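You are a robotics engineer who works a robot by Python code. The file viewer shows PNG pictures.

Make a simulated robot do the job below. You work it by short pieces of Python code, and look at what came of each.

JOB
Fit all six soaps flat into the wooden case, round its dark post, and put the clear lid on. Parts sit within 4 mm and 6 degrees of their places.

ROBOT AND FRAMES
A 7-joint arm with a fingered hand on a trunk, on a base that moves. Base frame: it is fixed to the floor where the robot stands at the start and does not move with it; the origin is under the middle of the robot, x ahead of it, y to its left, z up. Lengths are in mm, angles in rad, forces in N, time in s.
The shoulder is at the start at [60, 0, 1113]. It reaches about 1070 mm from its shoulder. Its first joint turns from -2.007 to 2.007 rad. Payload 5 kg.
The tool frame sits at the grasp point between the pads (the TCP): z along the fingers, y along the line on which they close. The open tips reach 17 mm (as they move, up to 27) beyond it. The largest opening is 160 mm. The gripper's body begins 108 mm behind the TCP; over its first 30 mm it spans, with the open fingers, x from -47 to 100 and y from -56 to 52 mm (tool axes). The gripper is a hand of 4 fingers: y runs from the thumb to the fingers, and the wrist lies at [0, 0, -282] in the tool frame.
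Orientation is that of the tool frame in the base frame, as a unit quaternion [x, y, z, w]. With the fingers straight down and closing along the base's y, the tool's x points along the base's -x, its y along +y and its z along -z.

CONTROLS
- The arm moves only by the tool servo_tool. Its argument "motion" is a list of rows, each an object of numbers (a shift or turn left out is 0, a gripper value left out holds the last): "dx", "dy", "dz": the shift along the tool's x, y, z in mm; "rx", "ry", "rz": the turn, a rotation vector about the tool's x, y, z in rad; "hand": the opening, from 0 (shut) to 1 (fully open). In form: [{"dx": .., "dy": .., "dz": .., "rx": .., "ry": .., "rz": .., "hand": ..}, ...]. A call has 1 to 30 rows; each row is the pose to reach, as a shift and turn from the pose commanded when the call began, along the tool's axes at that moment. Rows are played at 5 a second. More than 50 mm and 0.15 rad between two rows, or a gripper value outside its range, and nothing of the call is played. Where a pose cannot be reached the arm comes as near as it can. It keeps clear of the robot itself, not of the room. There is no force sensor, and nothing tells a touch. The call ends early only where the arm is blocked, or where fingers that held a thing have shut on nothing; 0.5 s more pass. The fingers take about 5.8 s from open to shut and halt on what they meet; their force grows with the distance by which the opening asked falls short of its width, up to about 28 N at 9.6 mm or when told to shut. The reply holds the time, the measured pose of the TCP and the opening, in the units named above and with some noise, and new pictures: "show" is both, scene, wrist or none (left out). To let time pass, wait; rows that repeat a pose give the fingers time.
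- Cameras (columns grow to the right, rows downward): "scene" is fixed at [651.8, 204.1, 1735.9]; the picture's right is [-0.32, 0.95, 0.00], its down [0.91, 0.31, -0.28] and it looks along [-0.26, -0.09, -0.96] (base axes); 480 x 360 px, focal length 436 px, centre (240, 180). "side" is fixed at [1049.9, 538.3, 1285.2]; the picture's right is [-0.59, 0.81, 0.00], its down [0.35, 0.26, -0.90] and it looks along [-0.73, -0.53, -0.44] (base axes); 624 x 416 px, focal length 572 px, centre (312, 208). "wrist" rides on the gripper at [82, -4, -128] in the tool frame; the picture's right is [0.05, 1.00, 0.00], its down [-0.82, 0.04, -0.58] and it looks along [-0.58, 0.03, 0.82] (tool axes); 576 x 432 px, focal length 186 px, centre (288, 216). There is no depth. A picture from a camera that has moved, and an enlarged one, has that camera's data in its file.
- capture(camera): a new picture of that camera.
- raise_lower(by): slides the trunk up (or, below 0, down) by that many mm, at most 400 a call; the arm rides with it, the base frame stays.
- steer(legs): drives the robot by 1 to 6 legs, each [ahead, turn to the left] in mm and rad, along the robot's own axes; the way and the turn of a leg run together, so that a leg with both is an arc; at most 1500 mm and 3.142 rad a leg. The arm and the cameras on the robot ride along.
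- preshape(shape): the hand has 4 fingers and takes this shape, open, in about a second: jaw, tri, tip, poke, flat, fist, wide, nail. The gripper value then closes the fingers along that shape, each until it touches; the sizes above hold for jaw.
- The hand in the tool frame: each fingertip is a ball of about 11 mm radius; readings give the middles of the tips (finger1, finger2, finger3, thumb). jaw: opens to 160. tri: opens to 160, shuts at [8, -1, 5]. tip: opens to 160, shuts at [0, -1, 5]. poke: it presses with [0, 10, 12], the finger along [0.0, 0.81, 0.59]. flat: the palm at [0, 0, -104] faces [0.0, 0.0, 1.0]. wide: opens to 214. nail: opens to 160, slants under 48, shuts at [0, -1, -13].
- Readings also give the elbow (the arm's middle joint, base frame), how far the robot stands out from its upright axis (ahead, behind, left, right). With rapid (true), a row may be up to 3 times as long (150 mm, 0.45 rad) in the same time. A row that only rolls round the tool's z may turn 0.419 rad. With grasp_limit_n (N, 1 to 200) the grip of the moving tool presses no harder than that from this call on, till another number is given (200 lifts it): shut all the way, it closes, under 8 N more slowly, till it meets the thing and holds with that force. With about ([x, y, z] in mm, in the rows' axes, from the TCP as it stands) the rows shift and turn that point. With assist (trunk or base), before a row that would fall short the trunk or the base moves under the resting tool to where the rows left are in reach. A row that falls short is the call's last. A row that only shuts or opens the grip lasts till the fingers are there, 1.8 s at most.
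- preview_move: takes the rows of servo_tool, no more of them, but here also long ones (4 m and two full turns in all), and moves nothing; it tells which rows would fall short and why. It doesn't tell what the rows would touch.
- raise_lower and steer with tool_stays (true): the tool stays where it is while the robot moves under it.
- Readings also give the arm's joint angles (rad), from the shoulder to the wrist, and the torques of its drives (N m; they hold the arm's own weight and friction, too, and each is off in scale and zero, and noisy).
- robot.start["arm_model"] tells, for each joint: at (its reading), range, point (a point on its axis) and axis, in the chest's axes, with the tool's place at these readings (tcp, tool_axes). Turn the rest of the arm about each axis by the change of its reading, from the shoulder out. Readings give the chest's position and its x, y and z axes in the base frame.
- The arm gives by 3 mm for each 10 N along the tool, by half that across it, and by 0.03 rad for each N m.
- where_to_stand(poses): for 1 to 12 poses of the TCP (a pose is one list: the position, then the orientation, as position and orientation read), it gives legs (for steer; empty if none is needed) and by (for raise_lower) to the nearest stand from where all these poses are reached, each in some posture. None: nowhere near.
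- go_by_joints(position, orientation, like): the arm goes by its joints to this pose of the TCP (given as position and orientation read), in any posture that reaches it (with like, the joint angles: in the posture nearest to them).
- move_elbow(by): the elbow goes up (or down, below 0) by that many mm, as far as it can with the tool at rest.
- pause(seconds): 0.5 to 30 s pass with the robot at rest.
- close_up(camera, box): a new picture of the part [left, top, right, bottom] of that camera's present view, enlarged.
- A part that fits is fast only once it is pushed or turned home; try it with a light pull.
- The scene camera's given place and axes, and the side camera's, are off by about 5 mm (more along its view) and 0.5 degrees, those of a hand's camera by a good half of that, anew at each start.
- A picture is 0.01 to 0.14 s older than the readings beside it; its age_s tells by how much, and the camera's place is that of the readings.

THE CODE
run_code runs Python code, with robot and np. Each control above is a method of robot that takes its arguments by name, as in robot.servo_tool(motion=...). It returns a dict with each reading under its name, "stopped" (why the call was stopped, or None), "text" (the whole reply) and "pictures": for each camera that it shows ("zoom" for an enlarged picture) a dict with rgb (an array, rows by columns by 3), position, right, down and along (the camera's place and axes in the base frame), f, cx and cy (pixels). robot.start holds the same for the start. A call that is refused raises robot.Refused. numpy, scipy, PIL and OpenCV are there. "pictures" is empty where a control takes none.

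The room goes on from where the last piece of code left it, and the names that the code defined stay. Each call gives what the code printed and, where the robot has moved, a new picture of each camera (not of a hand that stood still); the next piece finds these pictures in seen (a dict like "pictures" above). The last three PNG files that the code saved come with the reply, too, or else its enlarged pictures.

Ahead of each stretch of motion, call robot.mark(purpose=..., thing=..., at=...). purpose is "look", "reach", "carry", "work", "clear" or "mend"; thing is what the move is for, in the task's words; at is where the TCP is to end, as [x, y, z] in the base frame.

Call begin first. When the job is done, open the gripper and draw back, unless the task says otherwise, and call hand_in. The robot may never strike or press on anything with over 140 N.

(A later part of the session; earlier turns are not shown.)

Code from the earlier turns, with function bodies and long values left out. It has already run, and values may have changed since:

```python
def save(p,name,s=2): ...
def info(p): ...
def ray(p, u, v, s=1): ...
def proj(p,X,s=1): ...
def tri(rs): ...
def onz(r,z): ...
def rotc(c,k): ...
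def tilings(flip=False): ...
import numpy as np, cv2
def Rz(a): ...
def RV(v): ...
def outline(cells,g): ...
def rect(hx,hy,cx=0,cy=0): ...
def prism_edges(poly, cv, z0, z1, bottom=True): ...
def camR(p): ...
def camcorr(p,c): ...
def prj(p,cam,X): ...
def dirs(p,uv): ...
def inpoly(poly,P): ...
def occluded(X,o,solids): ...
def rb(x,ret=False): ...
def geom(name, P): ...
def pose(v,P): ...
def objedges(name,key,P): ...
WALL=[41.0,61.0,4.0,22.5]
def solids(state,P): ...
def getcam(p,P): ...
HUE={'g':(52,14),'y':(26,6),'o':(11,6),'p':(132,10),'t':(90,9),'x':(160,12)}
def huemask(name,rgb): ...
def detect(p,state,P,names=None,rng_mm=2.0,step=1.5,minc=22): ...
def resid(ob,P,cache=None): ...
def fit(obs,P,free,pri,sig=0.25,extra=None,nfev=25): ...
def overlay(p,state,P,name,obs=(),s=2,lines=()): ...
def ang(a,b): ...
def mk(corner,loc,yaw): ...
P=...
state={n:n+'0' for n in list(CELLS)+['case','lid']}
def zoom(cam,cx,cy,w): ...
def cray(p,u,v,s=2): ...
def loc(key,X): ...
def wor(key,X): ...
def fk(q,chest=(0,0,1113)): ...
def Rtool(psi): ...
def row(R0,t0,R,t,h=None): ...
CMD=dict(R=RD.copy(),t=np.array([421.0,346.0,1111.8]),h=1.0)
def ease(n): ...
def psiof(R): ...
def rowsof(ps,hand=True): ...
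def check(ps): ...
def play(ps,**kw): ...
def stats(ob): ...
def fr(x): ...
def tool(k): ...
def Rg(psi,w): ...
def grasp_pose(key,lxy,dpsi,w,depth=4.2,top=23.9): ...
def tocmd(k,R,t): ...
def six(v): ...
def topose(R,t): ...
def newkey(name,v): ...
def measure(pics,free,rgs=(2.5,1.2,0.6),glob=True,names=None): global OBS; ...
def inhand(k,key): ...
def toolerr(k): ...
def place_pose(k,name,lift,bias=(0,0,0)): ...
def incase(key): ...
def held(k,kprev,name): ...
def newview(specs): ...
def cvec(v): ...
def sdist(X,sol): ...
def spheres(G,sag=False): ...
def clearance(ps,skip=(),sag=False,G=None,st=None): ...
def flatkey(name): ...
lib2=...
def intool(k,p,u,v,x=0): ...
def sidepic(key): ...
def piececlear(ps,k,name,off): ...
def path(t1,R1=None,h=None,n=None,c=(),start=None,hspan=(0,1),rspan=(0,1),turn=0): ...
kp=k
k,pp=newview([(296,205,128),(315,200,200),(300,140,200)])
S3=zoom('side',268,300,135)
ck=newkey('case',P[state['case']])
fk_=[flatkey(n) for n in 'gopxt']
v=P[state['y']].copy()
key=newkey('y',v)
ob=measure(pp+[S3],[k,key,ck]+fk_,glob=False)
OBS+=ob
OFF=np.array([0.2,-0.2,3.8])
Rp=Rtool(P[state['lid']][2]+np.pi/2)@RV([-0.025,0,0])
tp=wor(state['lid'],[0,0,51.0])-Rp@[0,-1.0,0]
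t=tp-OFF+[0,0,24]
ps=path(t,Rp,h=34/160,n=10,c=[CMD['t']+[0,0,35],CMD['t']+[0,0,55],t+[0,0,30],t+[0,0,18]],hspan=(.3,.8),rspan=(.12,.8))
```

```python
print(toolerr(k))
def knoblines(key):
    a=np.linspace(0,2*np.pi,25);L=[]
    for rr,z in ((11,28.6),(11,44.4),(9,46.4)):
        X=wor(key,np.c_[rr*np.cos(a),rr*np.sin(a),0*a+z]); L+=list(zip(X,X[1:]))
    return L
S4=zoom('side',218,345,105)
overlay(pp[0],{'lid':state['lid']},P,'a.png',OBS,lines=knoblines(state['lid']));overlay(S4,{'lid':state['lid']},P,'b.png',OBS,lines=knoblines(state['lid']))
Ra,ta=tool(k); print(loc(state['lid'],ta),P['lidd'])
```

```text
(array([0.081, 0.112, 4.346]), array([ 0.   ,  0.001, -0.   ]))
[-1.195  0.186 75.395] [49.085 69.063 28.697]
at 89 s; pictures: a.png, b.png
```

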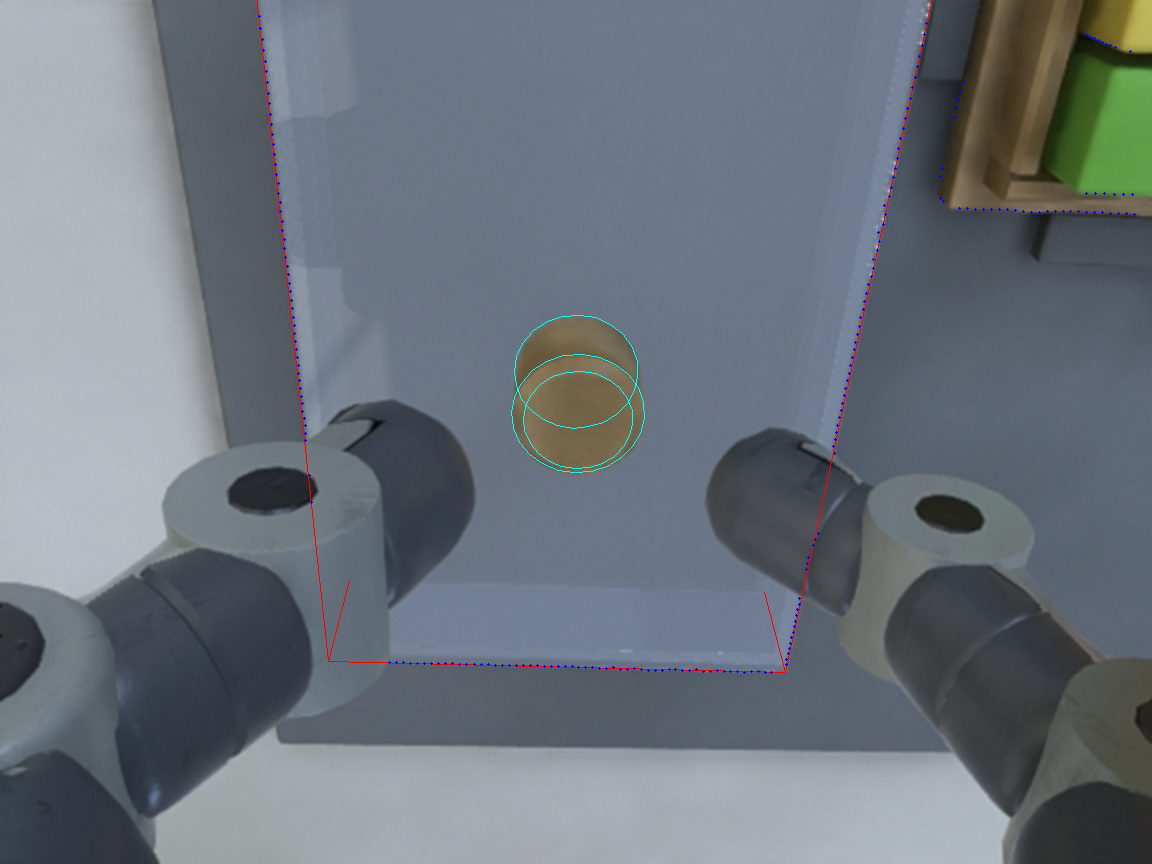

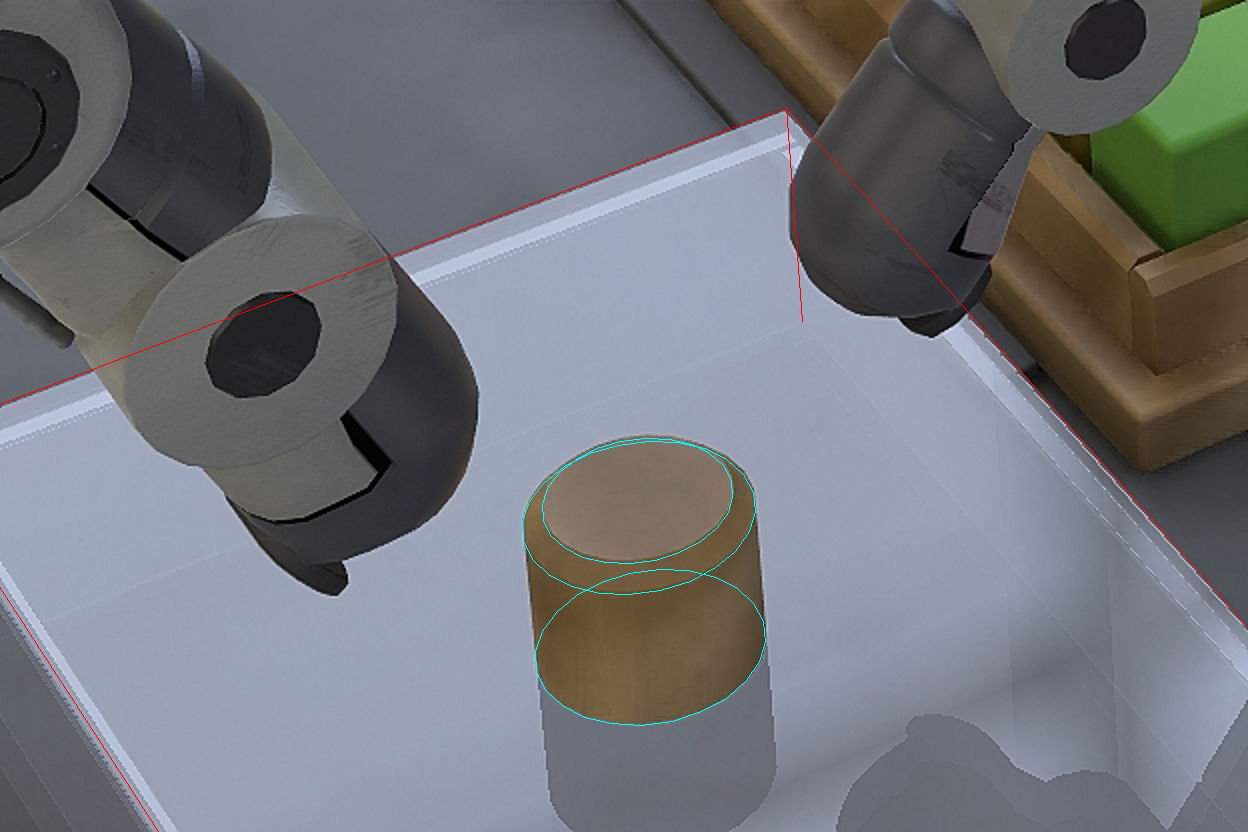

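```python
t=CMD['t']+cvec([0.1,-0.2,-24.4])
ps=path(t,h=29/160,n=6,hspan=(0,.5))
r=play(ps)
k,pp=newview([(286,205,112),(286,180,260),(420,120,240)]); save(pp[0],'a.png')
S4=zoom('side',218,355,105); save(S4,'b.png')
ob=measure(pp+[S4],[k],glob=False); Ra,ta=tool(k); print(loc(state['lid'],ta),toolerr(k))
```

```text
t 90.8 cmd [694.524 155.698 860.589] pos [694.2, 157.0, 860.2] rot err [ 0.001  0.001 -0.001] gap 28.8 
 tips [[29.9, 122.2, -13.1], [-0.1, 25.4, 6.3], [-30.6, 119.4, -9.6], [0.0, -27.5, 4.2]] 
 q [-0.019, 0.878, 0.349, 1.344, -0.62, 1.166, -2.684] tau [1.02, -30.12, 3.32, -9.55, -0.06, 0.13, -0.02] chest [0.9, 0.5, 1112.2]
wrist lid 27 0.10 0.14 | wrist g 15 -0.05 0.08 | wrist case 48 0.02 0.07 | wrist lid 195 -0.02 0.10 | wrist y 17 0.03 0.03 | wrist g 50 -0.03 0.09 | wrist t 65 -0.00 0.02 | wrist x 24 0.04 0.05 | wrist case 82 0.03 0.06 | wrist lid 57 -0.03 0.09 | wrist y 77 0.04 0.05 | side case 10 0.12 0.12 | side lid 78 -0.04 0.05
v33 [-0.801 -1.48   0.071  1.006 -1.442 -0.956] sd [0.202 0.269 0.126 1.286 1.123 0.718]
[-1.833  0.106 51.026] (array([-0.573,  0.478,  4.377]), array([ 0.   ,  0.001, -0.001]))
at 91 s; pictures: scene, wrist, side, a.png, b.png
```

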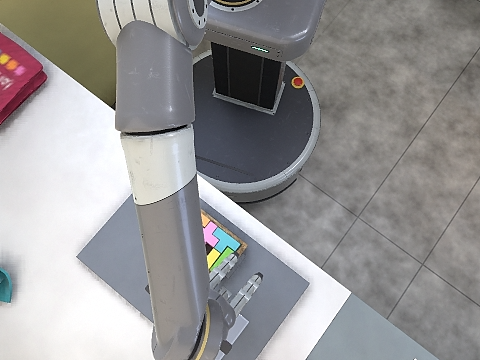

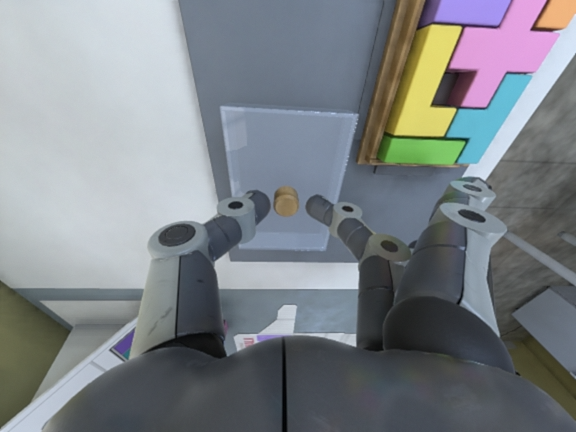

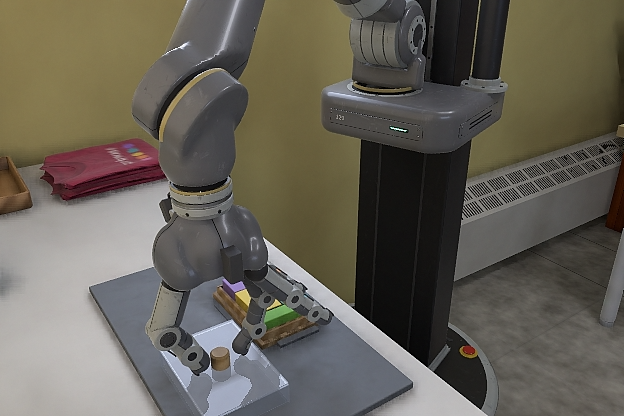

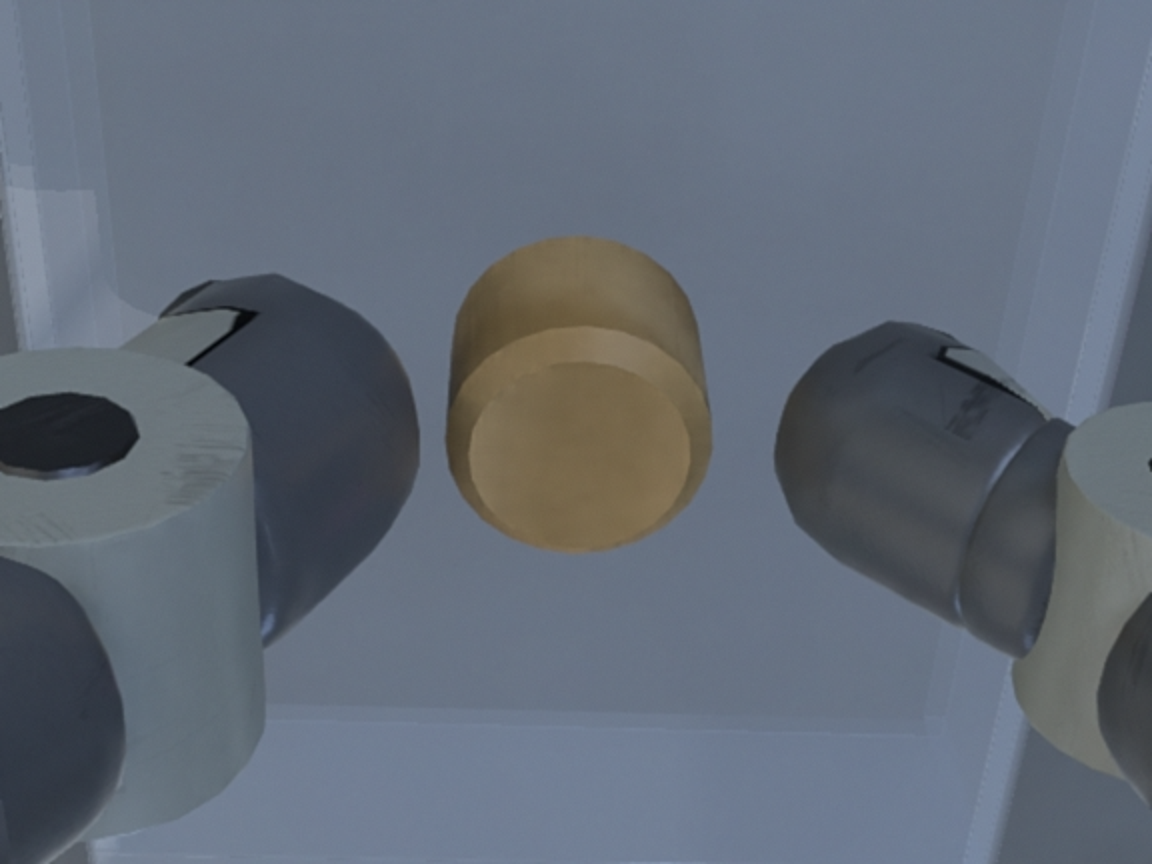

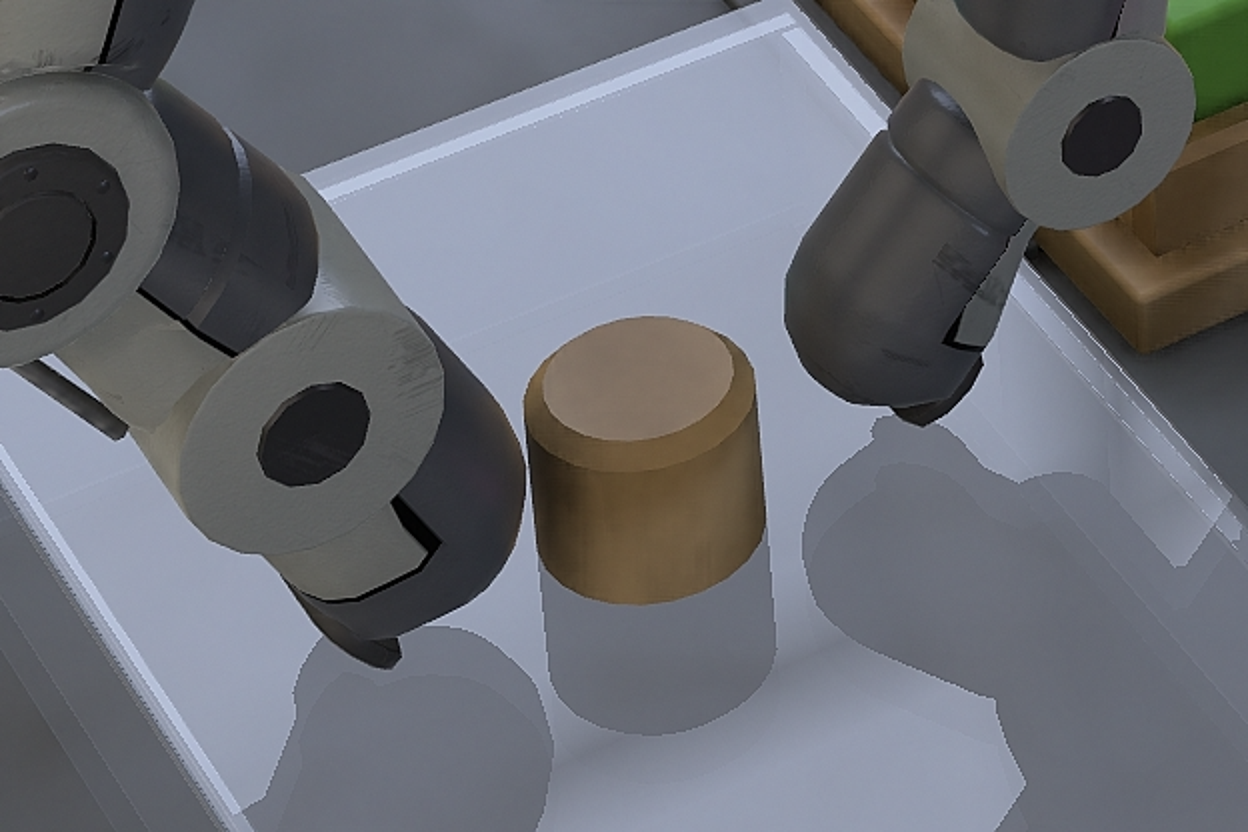

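```python
t=CMD['t']+cvec([0.6,-0.1,-1.5])
r=play([(CMD['R'],t,CMD['h']),(CMD['R'],t,0.0)],grasp_limit_n=9)
k,pp=newview([(286,205,112),(286,180,240),(420,120,240)]); save(pp[0],'a.png')
S4=zoom('side',218,355,105); save(S4,'b.png'); S3=zoom('side',226,366,150)
key=newkey('lid',six(P[state['lid']]))
ob=measure(pp+[S4,S3],[k,key],glob=False,rgs=(2.5,1.5,1,.6)); Ra,ta=tool(k); print(loc(state['lid'],ta),toolerr(k)); print(inhand(k,key),P['lid1'])
```

```text
t 92.3 cmd [695.057 155.406 859.089] pos [693.5, 156.1, 859.1] rot err [ 0.001  0.001 -0.001] gap 18.6 
 tips [[29.3, 111.2, -4.2], [-0.5, 18.2, 6.0], [-30.2, 112.2, -4.4], [-0.1, -22.2, 3.9]] 
 q [-0.017, 0.88, 0.349, 1.344, -0.62, 1.164, -2.684] tau [1.08, -30.84, 3.54, -9.4, -0.08, 0.16, -0.06] chest [1.0, 0.5, 1112.2]
wrist lid 19 0.07 0.07 | wrist g 12 0.30 0.32 | wrist case 35 0.06 0.07 | wrist lid 192 -0.01 0.06 | wrist y 11 -0.04 0.04 | wrist g 54 -0.00 0.10 | wrist t 65 -0.02 0.03 | wrist x 23 0.03 0.03 | wrist case 82 0.04 0.07 | wrist lid 55 0.03 0.06 | wrist y 75 0.00 0.05 | side case 8 0.10 0.10 | side lid 66 0.01 0.03 | side case 12 0.07 0.07 | side lid 104 0.01 0.06
v34 [-1.063  0.024 -0.201 -0.371 -0.706 -0.694] sd [0.242 0.328 0.204 1.588 1.289 1.059]
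lid2 [695.391 155.811  -0.354   0.363   0.      0.005] sd [0.11  0.145 0.001 0.145 0.003 0.003]
[-0.937 -0.93  49.098] (array([-0.656, -0.228,  4.315]), array([ 0.002, -0.001, -0.002]))
(array([[ 0.   , -1.   , -0.002],
       [-1.   , -0.   ,  0.02 ],
       [-0.02 ,  0.002, -1.   ]]), array([-0.844, -1.929, 49.071])) [695.635 155.446  -0.351]
at 92 s; pictures: scene, wrist, side, a.png, b.png
```

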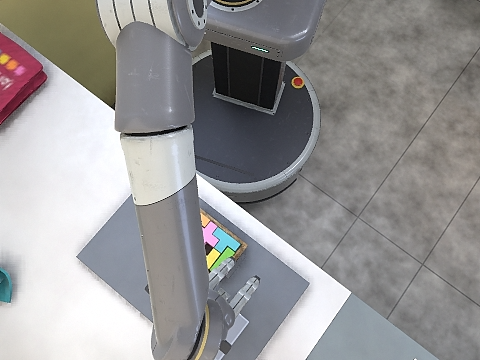

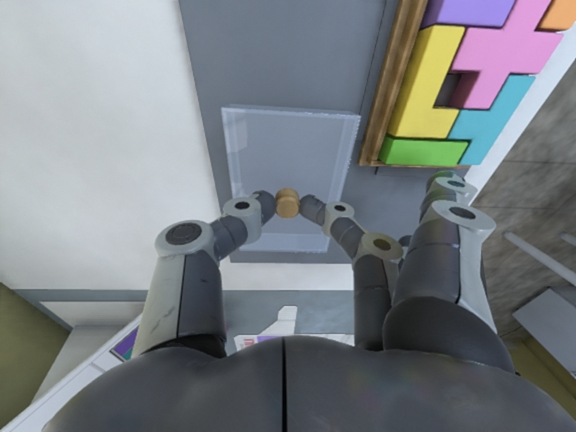

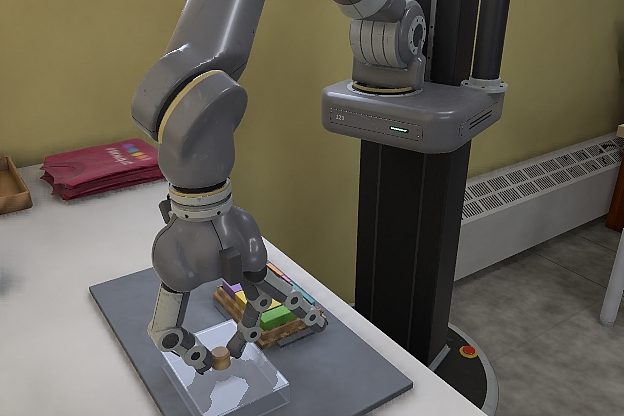

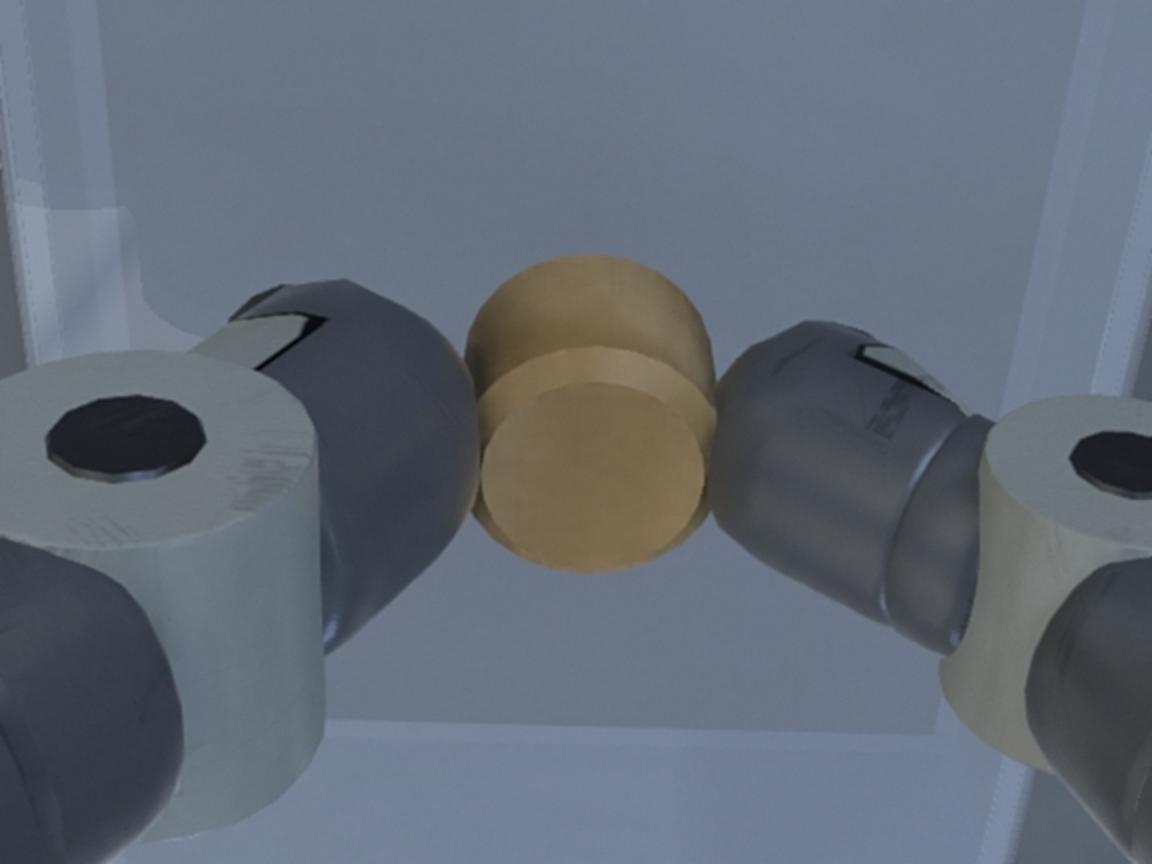

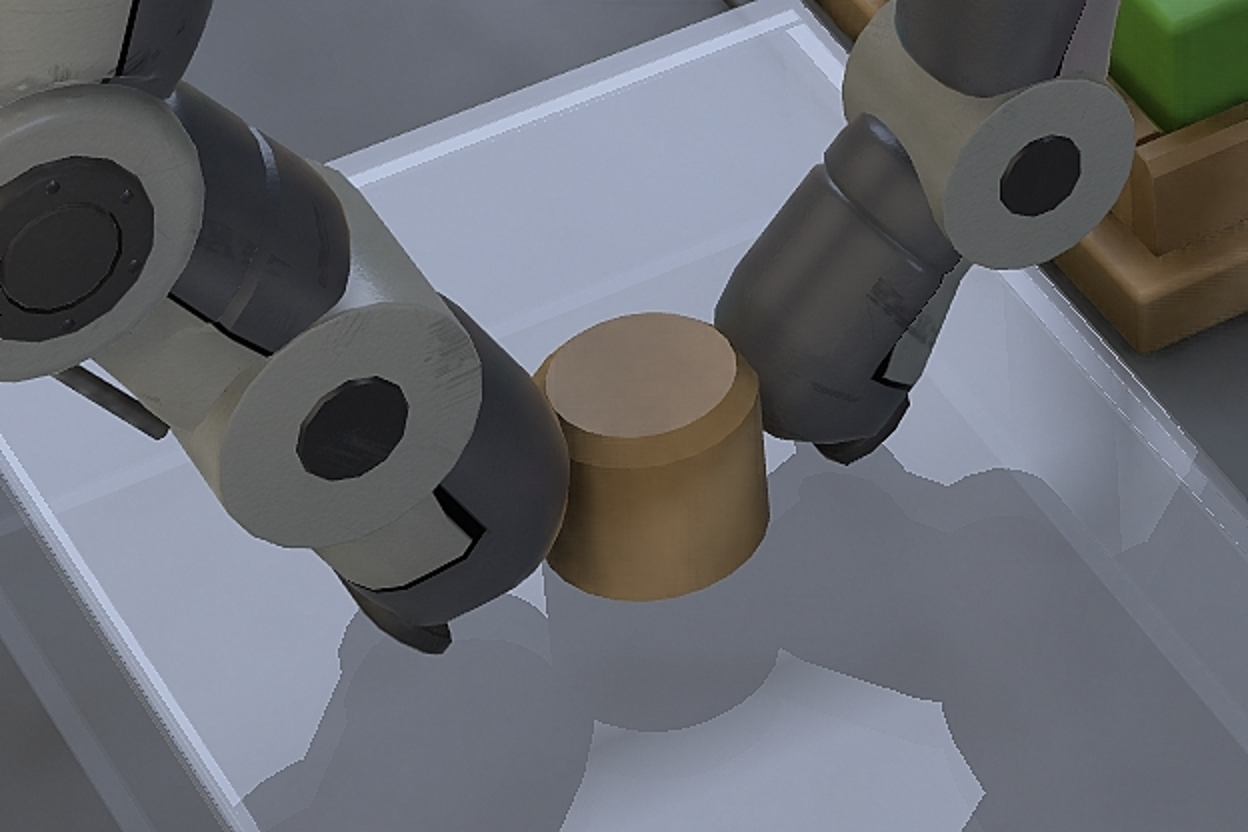

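```python
R,t=place_pose(k,'lid',31,(0,0,0))
R=RV([0,0.002,0])@R; t=t-np.array([-0.6,0.0,3.9])
ps=path(t,R,n=14,c=[CMD['t']+[0,0,25],CMD['t']+[0,0,60],CMD['t']+[0,0,85],t+[0,0,28],t+[0,0,22],t+[0,0,14]],rspan=(.2,.8))
piececlear(ps,k,'lid',OFF); print([round(p[1][2]-CMD['t'][2],1) for p in ps])
robot.mark(purpose='carry',thing='clear lid',at=[float(t[0]),float(t[1]),float(t[2]-31)])
if check(ps):
    r=play(ps); kp=k
    k,pp=newview([(290,140,160),(286,185,220),(286,240,160)]); save(pp[1],'a.png')
    S3=zoom('side',270,290,150); save(S3,'b.png'); B5=zoom('scene',207,245,112); save(B5,'c.png')
    key=held(k,kp,'lid'); print(incase(key))
```

```text
piece clearance [7.4, 8.5, 18.7, 25.3, 25.6, 30.8, 34.2, 33.2, 29.3, 24.1, 19.0, 14.5, 11.6, 10.7]
[np.float64(2.4), np.float64(10.0), np.float64(23.2), np.float64(40.1), np.float64(53.9), np.float64(62.6), np.float64(66.0), np.float64(65.1), np.float64(61.3), np.float64(55.8), np.float64(49.5), np.float64(44.0), np.float64(40.4), np.float64(39.0)]
rows 14 max step 30.74242426555923 max turn 0.0024690490951042895
every row is in reach
t 95.4 cmd [552.037 103.781 898.138] pos [550.7, 103.9, 897.2] rot err [ 0.001  0.001 -0.002] gap 18.6 
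 tips [[30.0, 95.0, 4.3], [-0.5, 18.2, 6.0], [-30.8, 94.3, 5.1], [-0.1, -22.2, 3.9]] 
 q [0.119, 0.499, 0.391, 1.918, -0.483, 0.925, -2.648] tau [1.28, -22.57, 2.22, -7.62, -0.07, 0.05, 0.0] chest [-0.7, -0.3, 1111.7]
[ 0.561  1.148 -0.    32.201 -0.001  0.004]
at 95 s; pictures: scene, wrist, side, a.png, b.png, c.png
```

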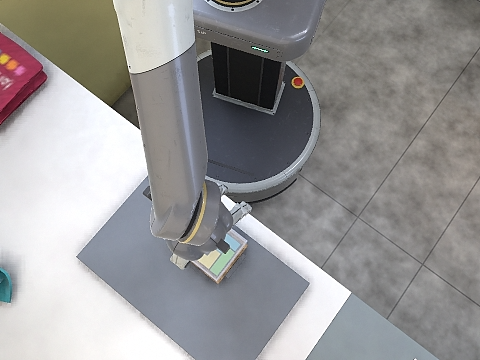

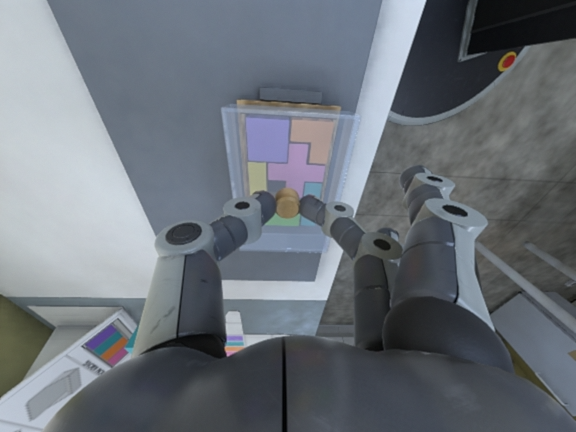

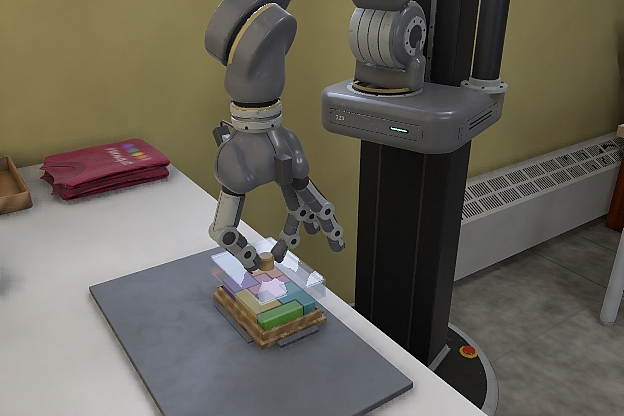

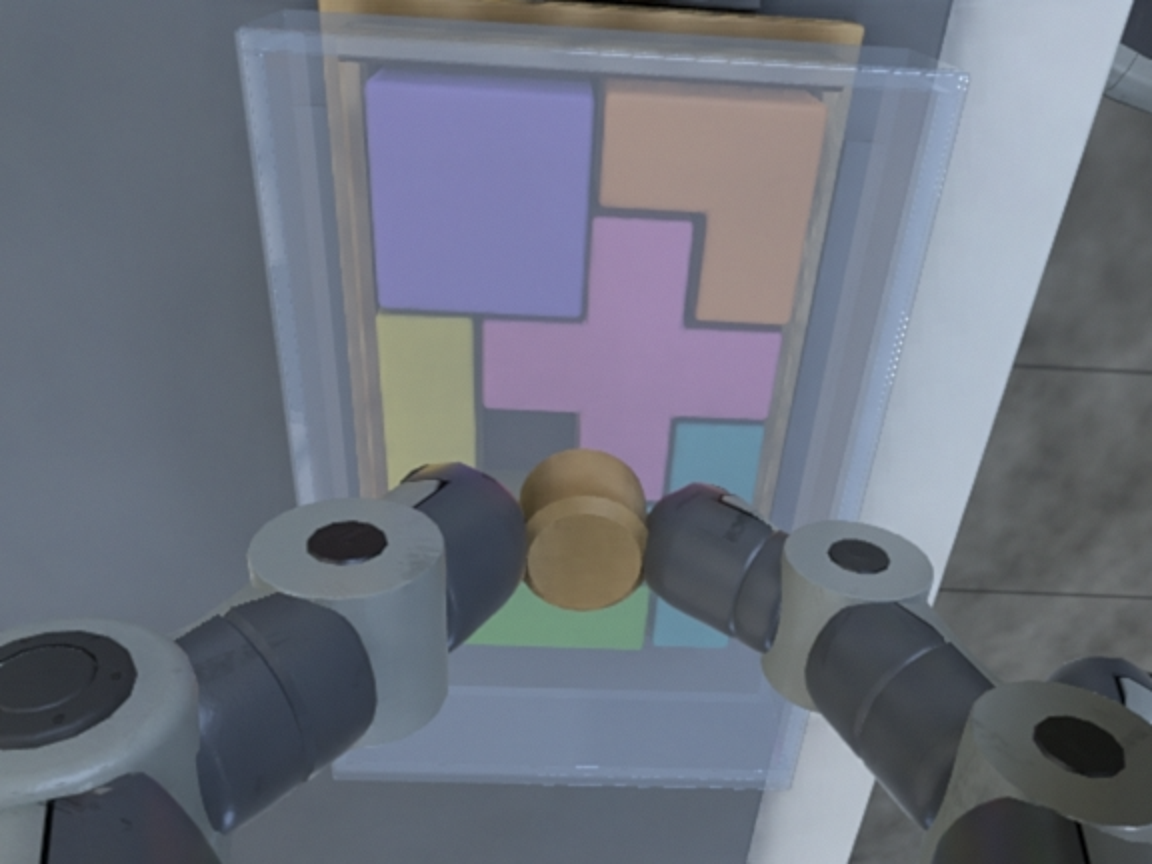

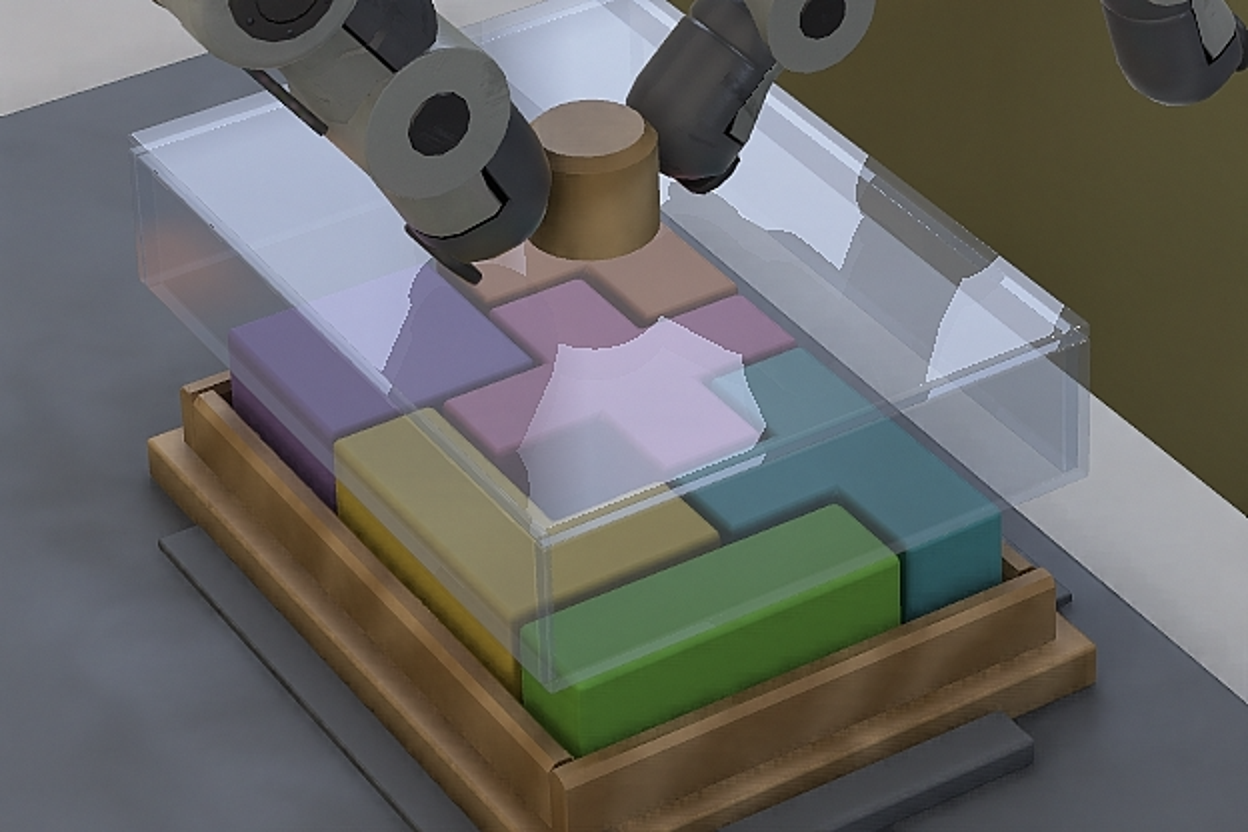

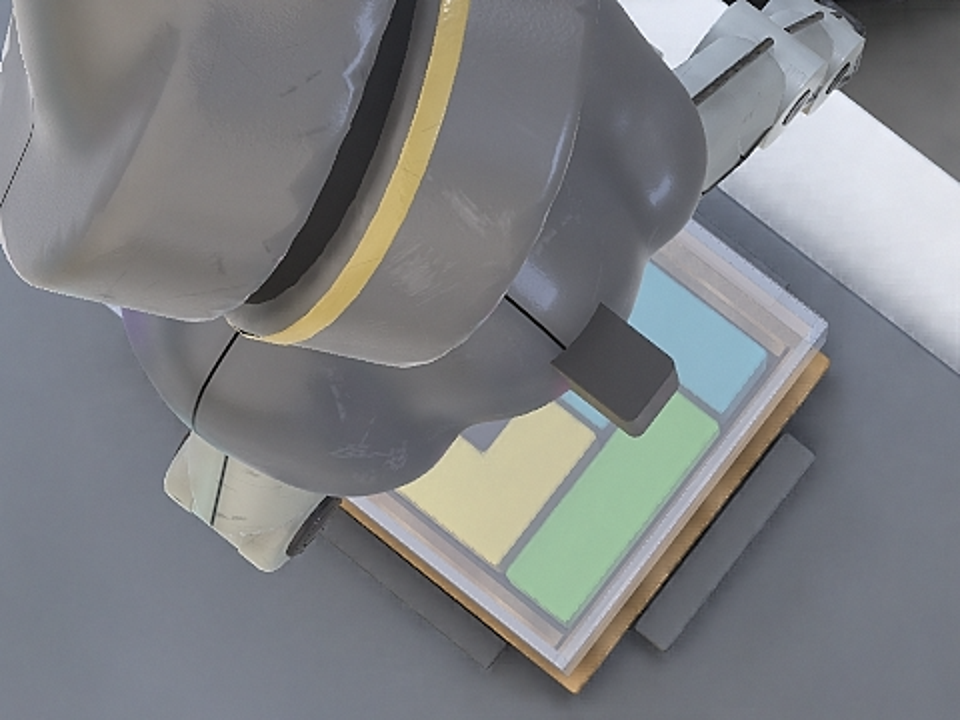

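```python
lib3=lib2.replace("0,d[2],0.3,False)]","0,d[2],0.3,True)]").replace("(hsv[...,1]>60)","(hsv[...,1]>45)").replace("sol=solids(state,P)","sol=solids({a:b for a,b in state.items() if a!='lid'},P)")
_W=list(WALL);_H=dict(HUE); exec(lib3); WALL[:]=_W; HUE.update(_H)
OBS=[o for o in OBS if o['name']!='lid']
state['o']='o16'; state['p']='p11'
ob=measure(pp+[S3,B5],[k,key],glob=False,rgs=(1.9,1.5,1,.6)); print(toolerr(k)); print(inhand(k,key)); print('in case',incase(key))
st={'lid':key,'case':state['case']}
overlay(pp[1],st,P,'a.png',ob,lines=knoblines(key));overlay(S3,st,P,'b.png',ob,lines=knoblines(key));overlay(B5,st,P,'c.png',ob)
```

```text
wrist case 162 -0.06 0.07 | wrist lid 149 0.07 0.07 | wrist y 24 -0.03 0.04 | wrist case 149 -0.09 0.09 | wrist lid 207 0.04 0.06 | wrist y 20 -0.09 0.09 | wrist case 34 -0.14 0.14 | wrist lid 98 0.03 0.04 | wrist y 10 -0.07 0.07 | side g 55 -0.04 0.04 | side o 16 0.09 0.10 | side p 35 0.00 0.03 | side t 28 -0.02 0.05 | side x 8 -0.10 0.10 | side case 29 -0.02 0.04 | side lid 239 0.03 0.09 | side y 31 -0.05 0.05 | scene g 28 -0.17 0.17 | scene t 3 -0.13 0.13 | scene case 115 0.04 0.09 | scene lid 164 -0.01 0.10 | scene y 20 -0.07 0.07
v35 [-0.174 -0.266  0.161  4.85   4.009  1.027] sd [0.253 0.295 0.086 1.401 1.112 0.77 ]
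lid3 [552.363 104.056  -0.333  39.83   -0.004   0.005] sd [0.051 0.05  0.001 0.07  0.001 0.002]
(array([-0.133,  0.302,  4.432]), array([-0.003,  0.007,  0.001]))
(array([[-0.001, -1.   ,  0.   ],
       [-1.   ,  0.001,  0.022],
       [-0.022, -0.   , -1.   ]]), array([-0.341, -1.799, 48.767]))
in case [-0.153 -0.364  0.003 31.83  -0.004  0.005]
at 95 s; pictures: a.png, b.png, c.png
```

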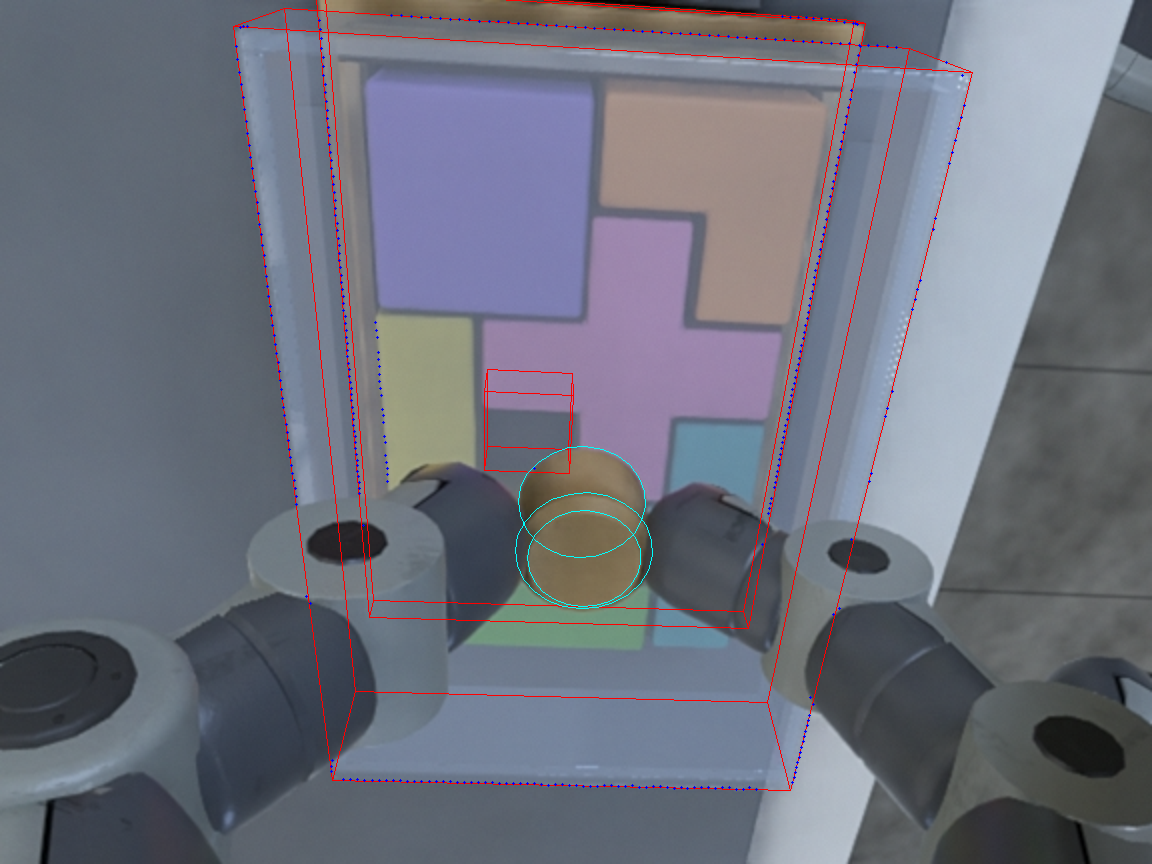

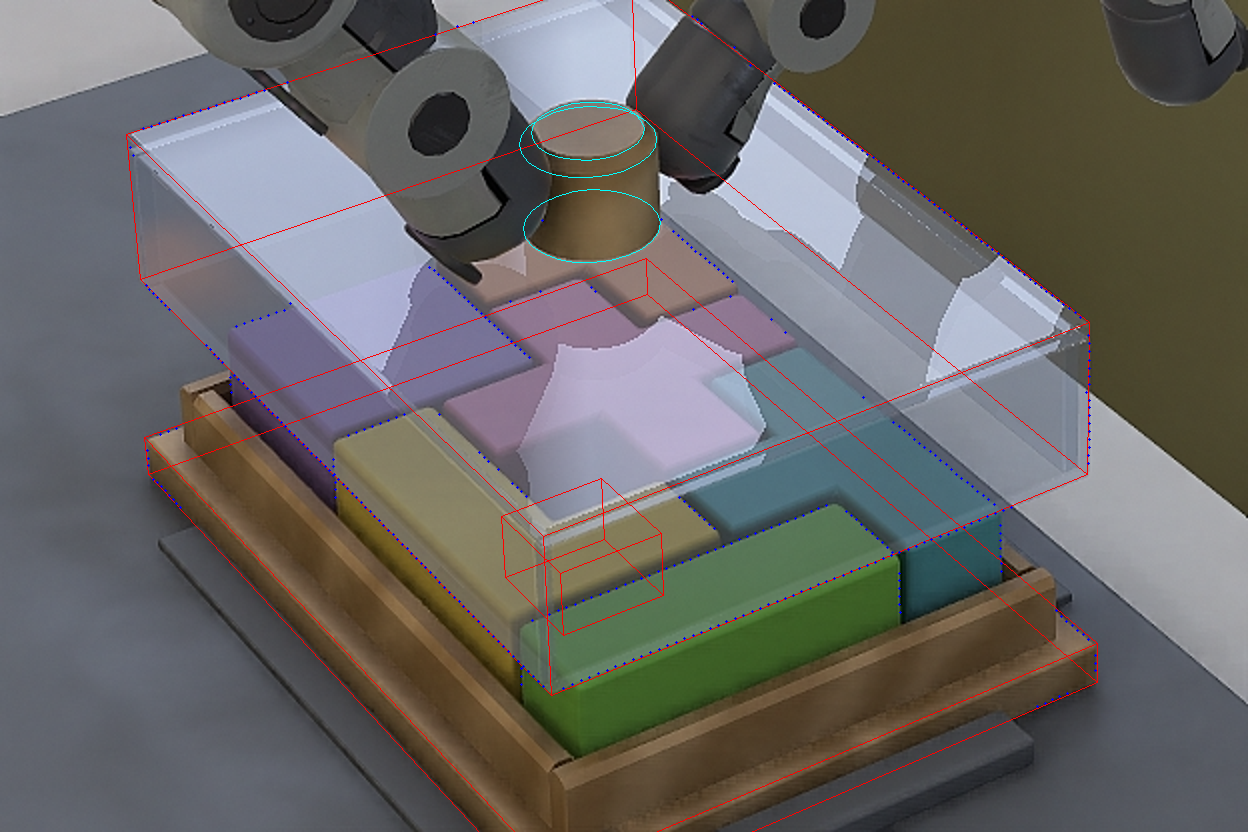

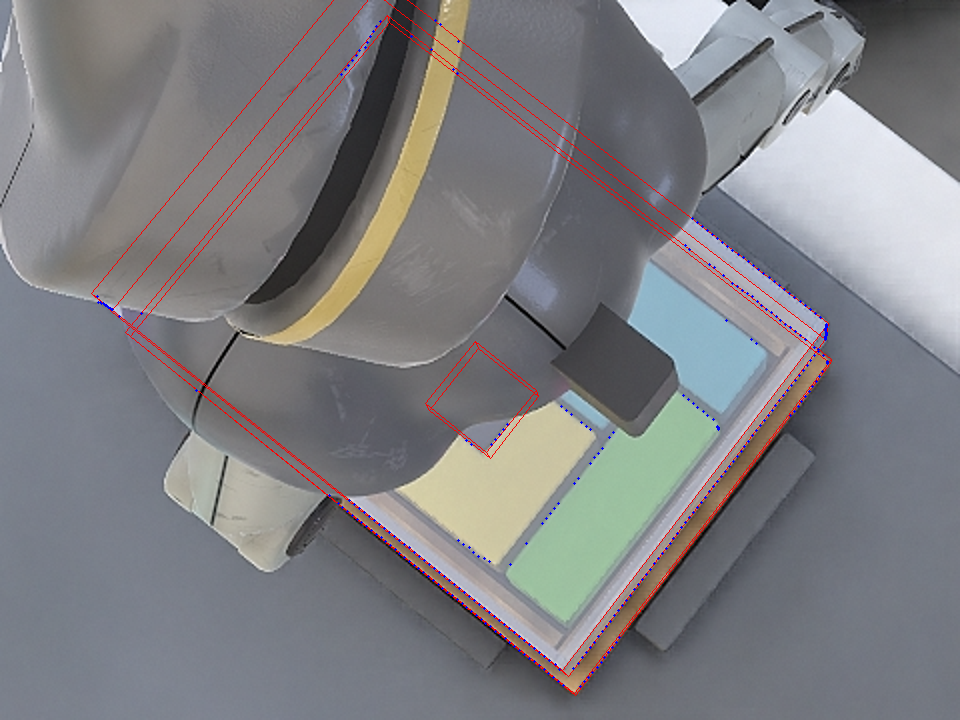

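```python
t=CMD['t']+cvec([0.1,0.25,-24.5])
ps=path(t,n=9)
r=play(ps); kp=k
k,pp=newview([(290,140,160),(286,185,220),(286,240,160)]); save(pp[1],'a.png')
S3=zoom('side',270,298,150); save(S3,'b.png'); B5=zoom('scene',207,245,112); save(B5,'c.png')
key=held(k,kp,'lid'); ob=measure(pp+[S3,B5],[k,key],glob=False,rgs=(1.9,1.5,1,.6)); print(toolerr(k)); print(inhand(k,key)); print('in case',incase(key))
```

```text
t 97.6 cmd [552.214 103.984 873.638] pos [552.2, 104.7, 872.5] rot err [ 0.001  0.001 -0.002] gap 18.6 
 tips [[30.0, 95.0, 4.3], [-0.5, 18.2, 6.0], [-30.8, 94.3, 5.1], [-0.1, -22.2, 3.9]] 
 q [0.108, 0.543, 0.377, 1.927, -0.492, 0.866, -2.611] tau [0.9, -22.61, 2.09, -8.06, -0.2, 0.11, 0.04] chest [-0.5, -0.3, 1111.7]
wrist case 47 -0.08 0.08 | wrist lid 168 0.02 0.05 | wrist case 42 -0.08 0.09 | wrist lid 248 -0.00 0.08 | wrist case 15 -0.17 0.22 | wrist lid 108 0.02 0.09 | side g 24 -0.03 0.04 | side t 4 0.10 0.10 | side case 43 -0.00 0.07 | side lid 279 0.06 0.12 | side y 3 -0.04 0.04 | scene g 14 -0.23 0.23 | scene case 107 0.03 0.10 | scene lid 156 0.03 0.10
v36 [-1.8    0.793  0.09   3.281  4.261 -1.969] sd [0.314 0.351 0.095 1.646 1.513 1.259]
lid4 [552.765 104.274  -0.334  14.675  -0.001   0.002] sd [0.065 0.051 0.001 0.081 0.001 0.002]
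(array([-0.292,  0.289,  3.903]), array([-0.002,  0.004,  0.003]))
(array([[ 0.001, -1.   ,  0.002],
       [-1.   , -0.001,  0.024],
       [-0.024, -0.002, -1.   ]]), array([-0.398, -2.047, 48.889]))
in case [ 0.154 -0.026  0.002  6.675 -0.001  0.002]
at 98 s; pictures: scene, wrist, side, a.png, b.png, c.png
```

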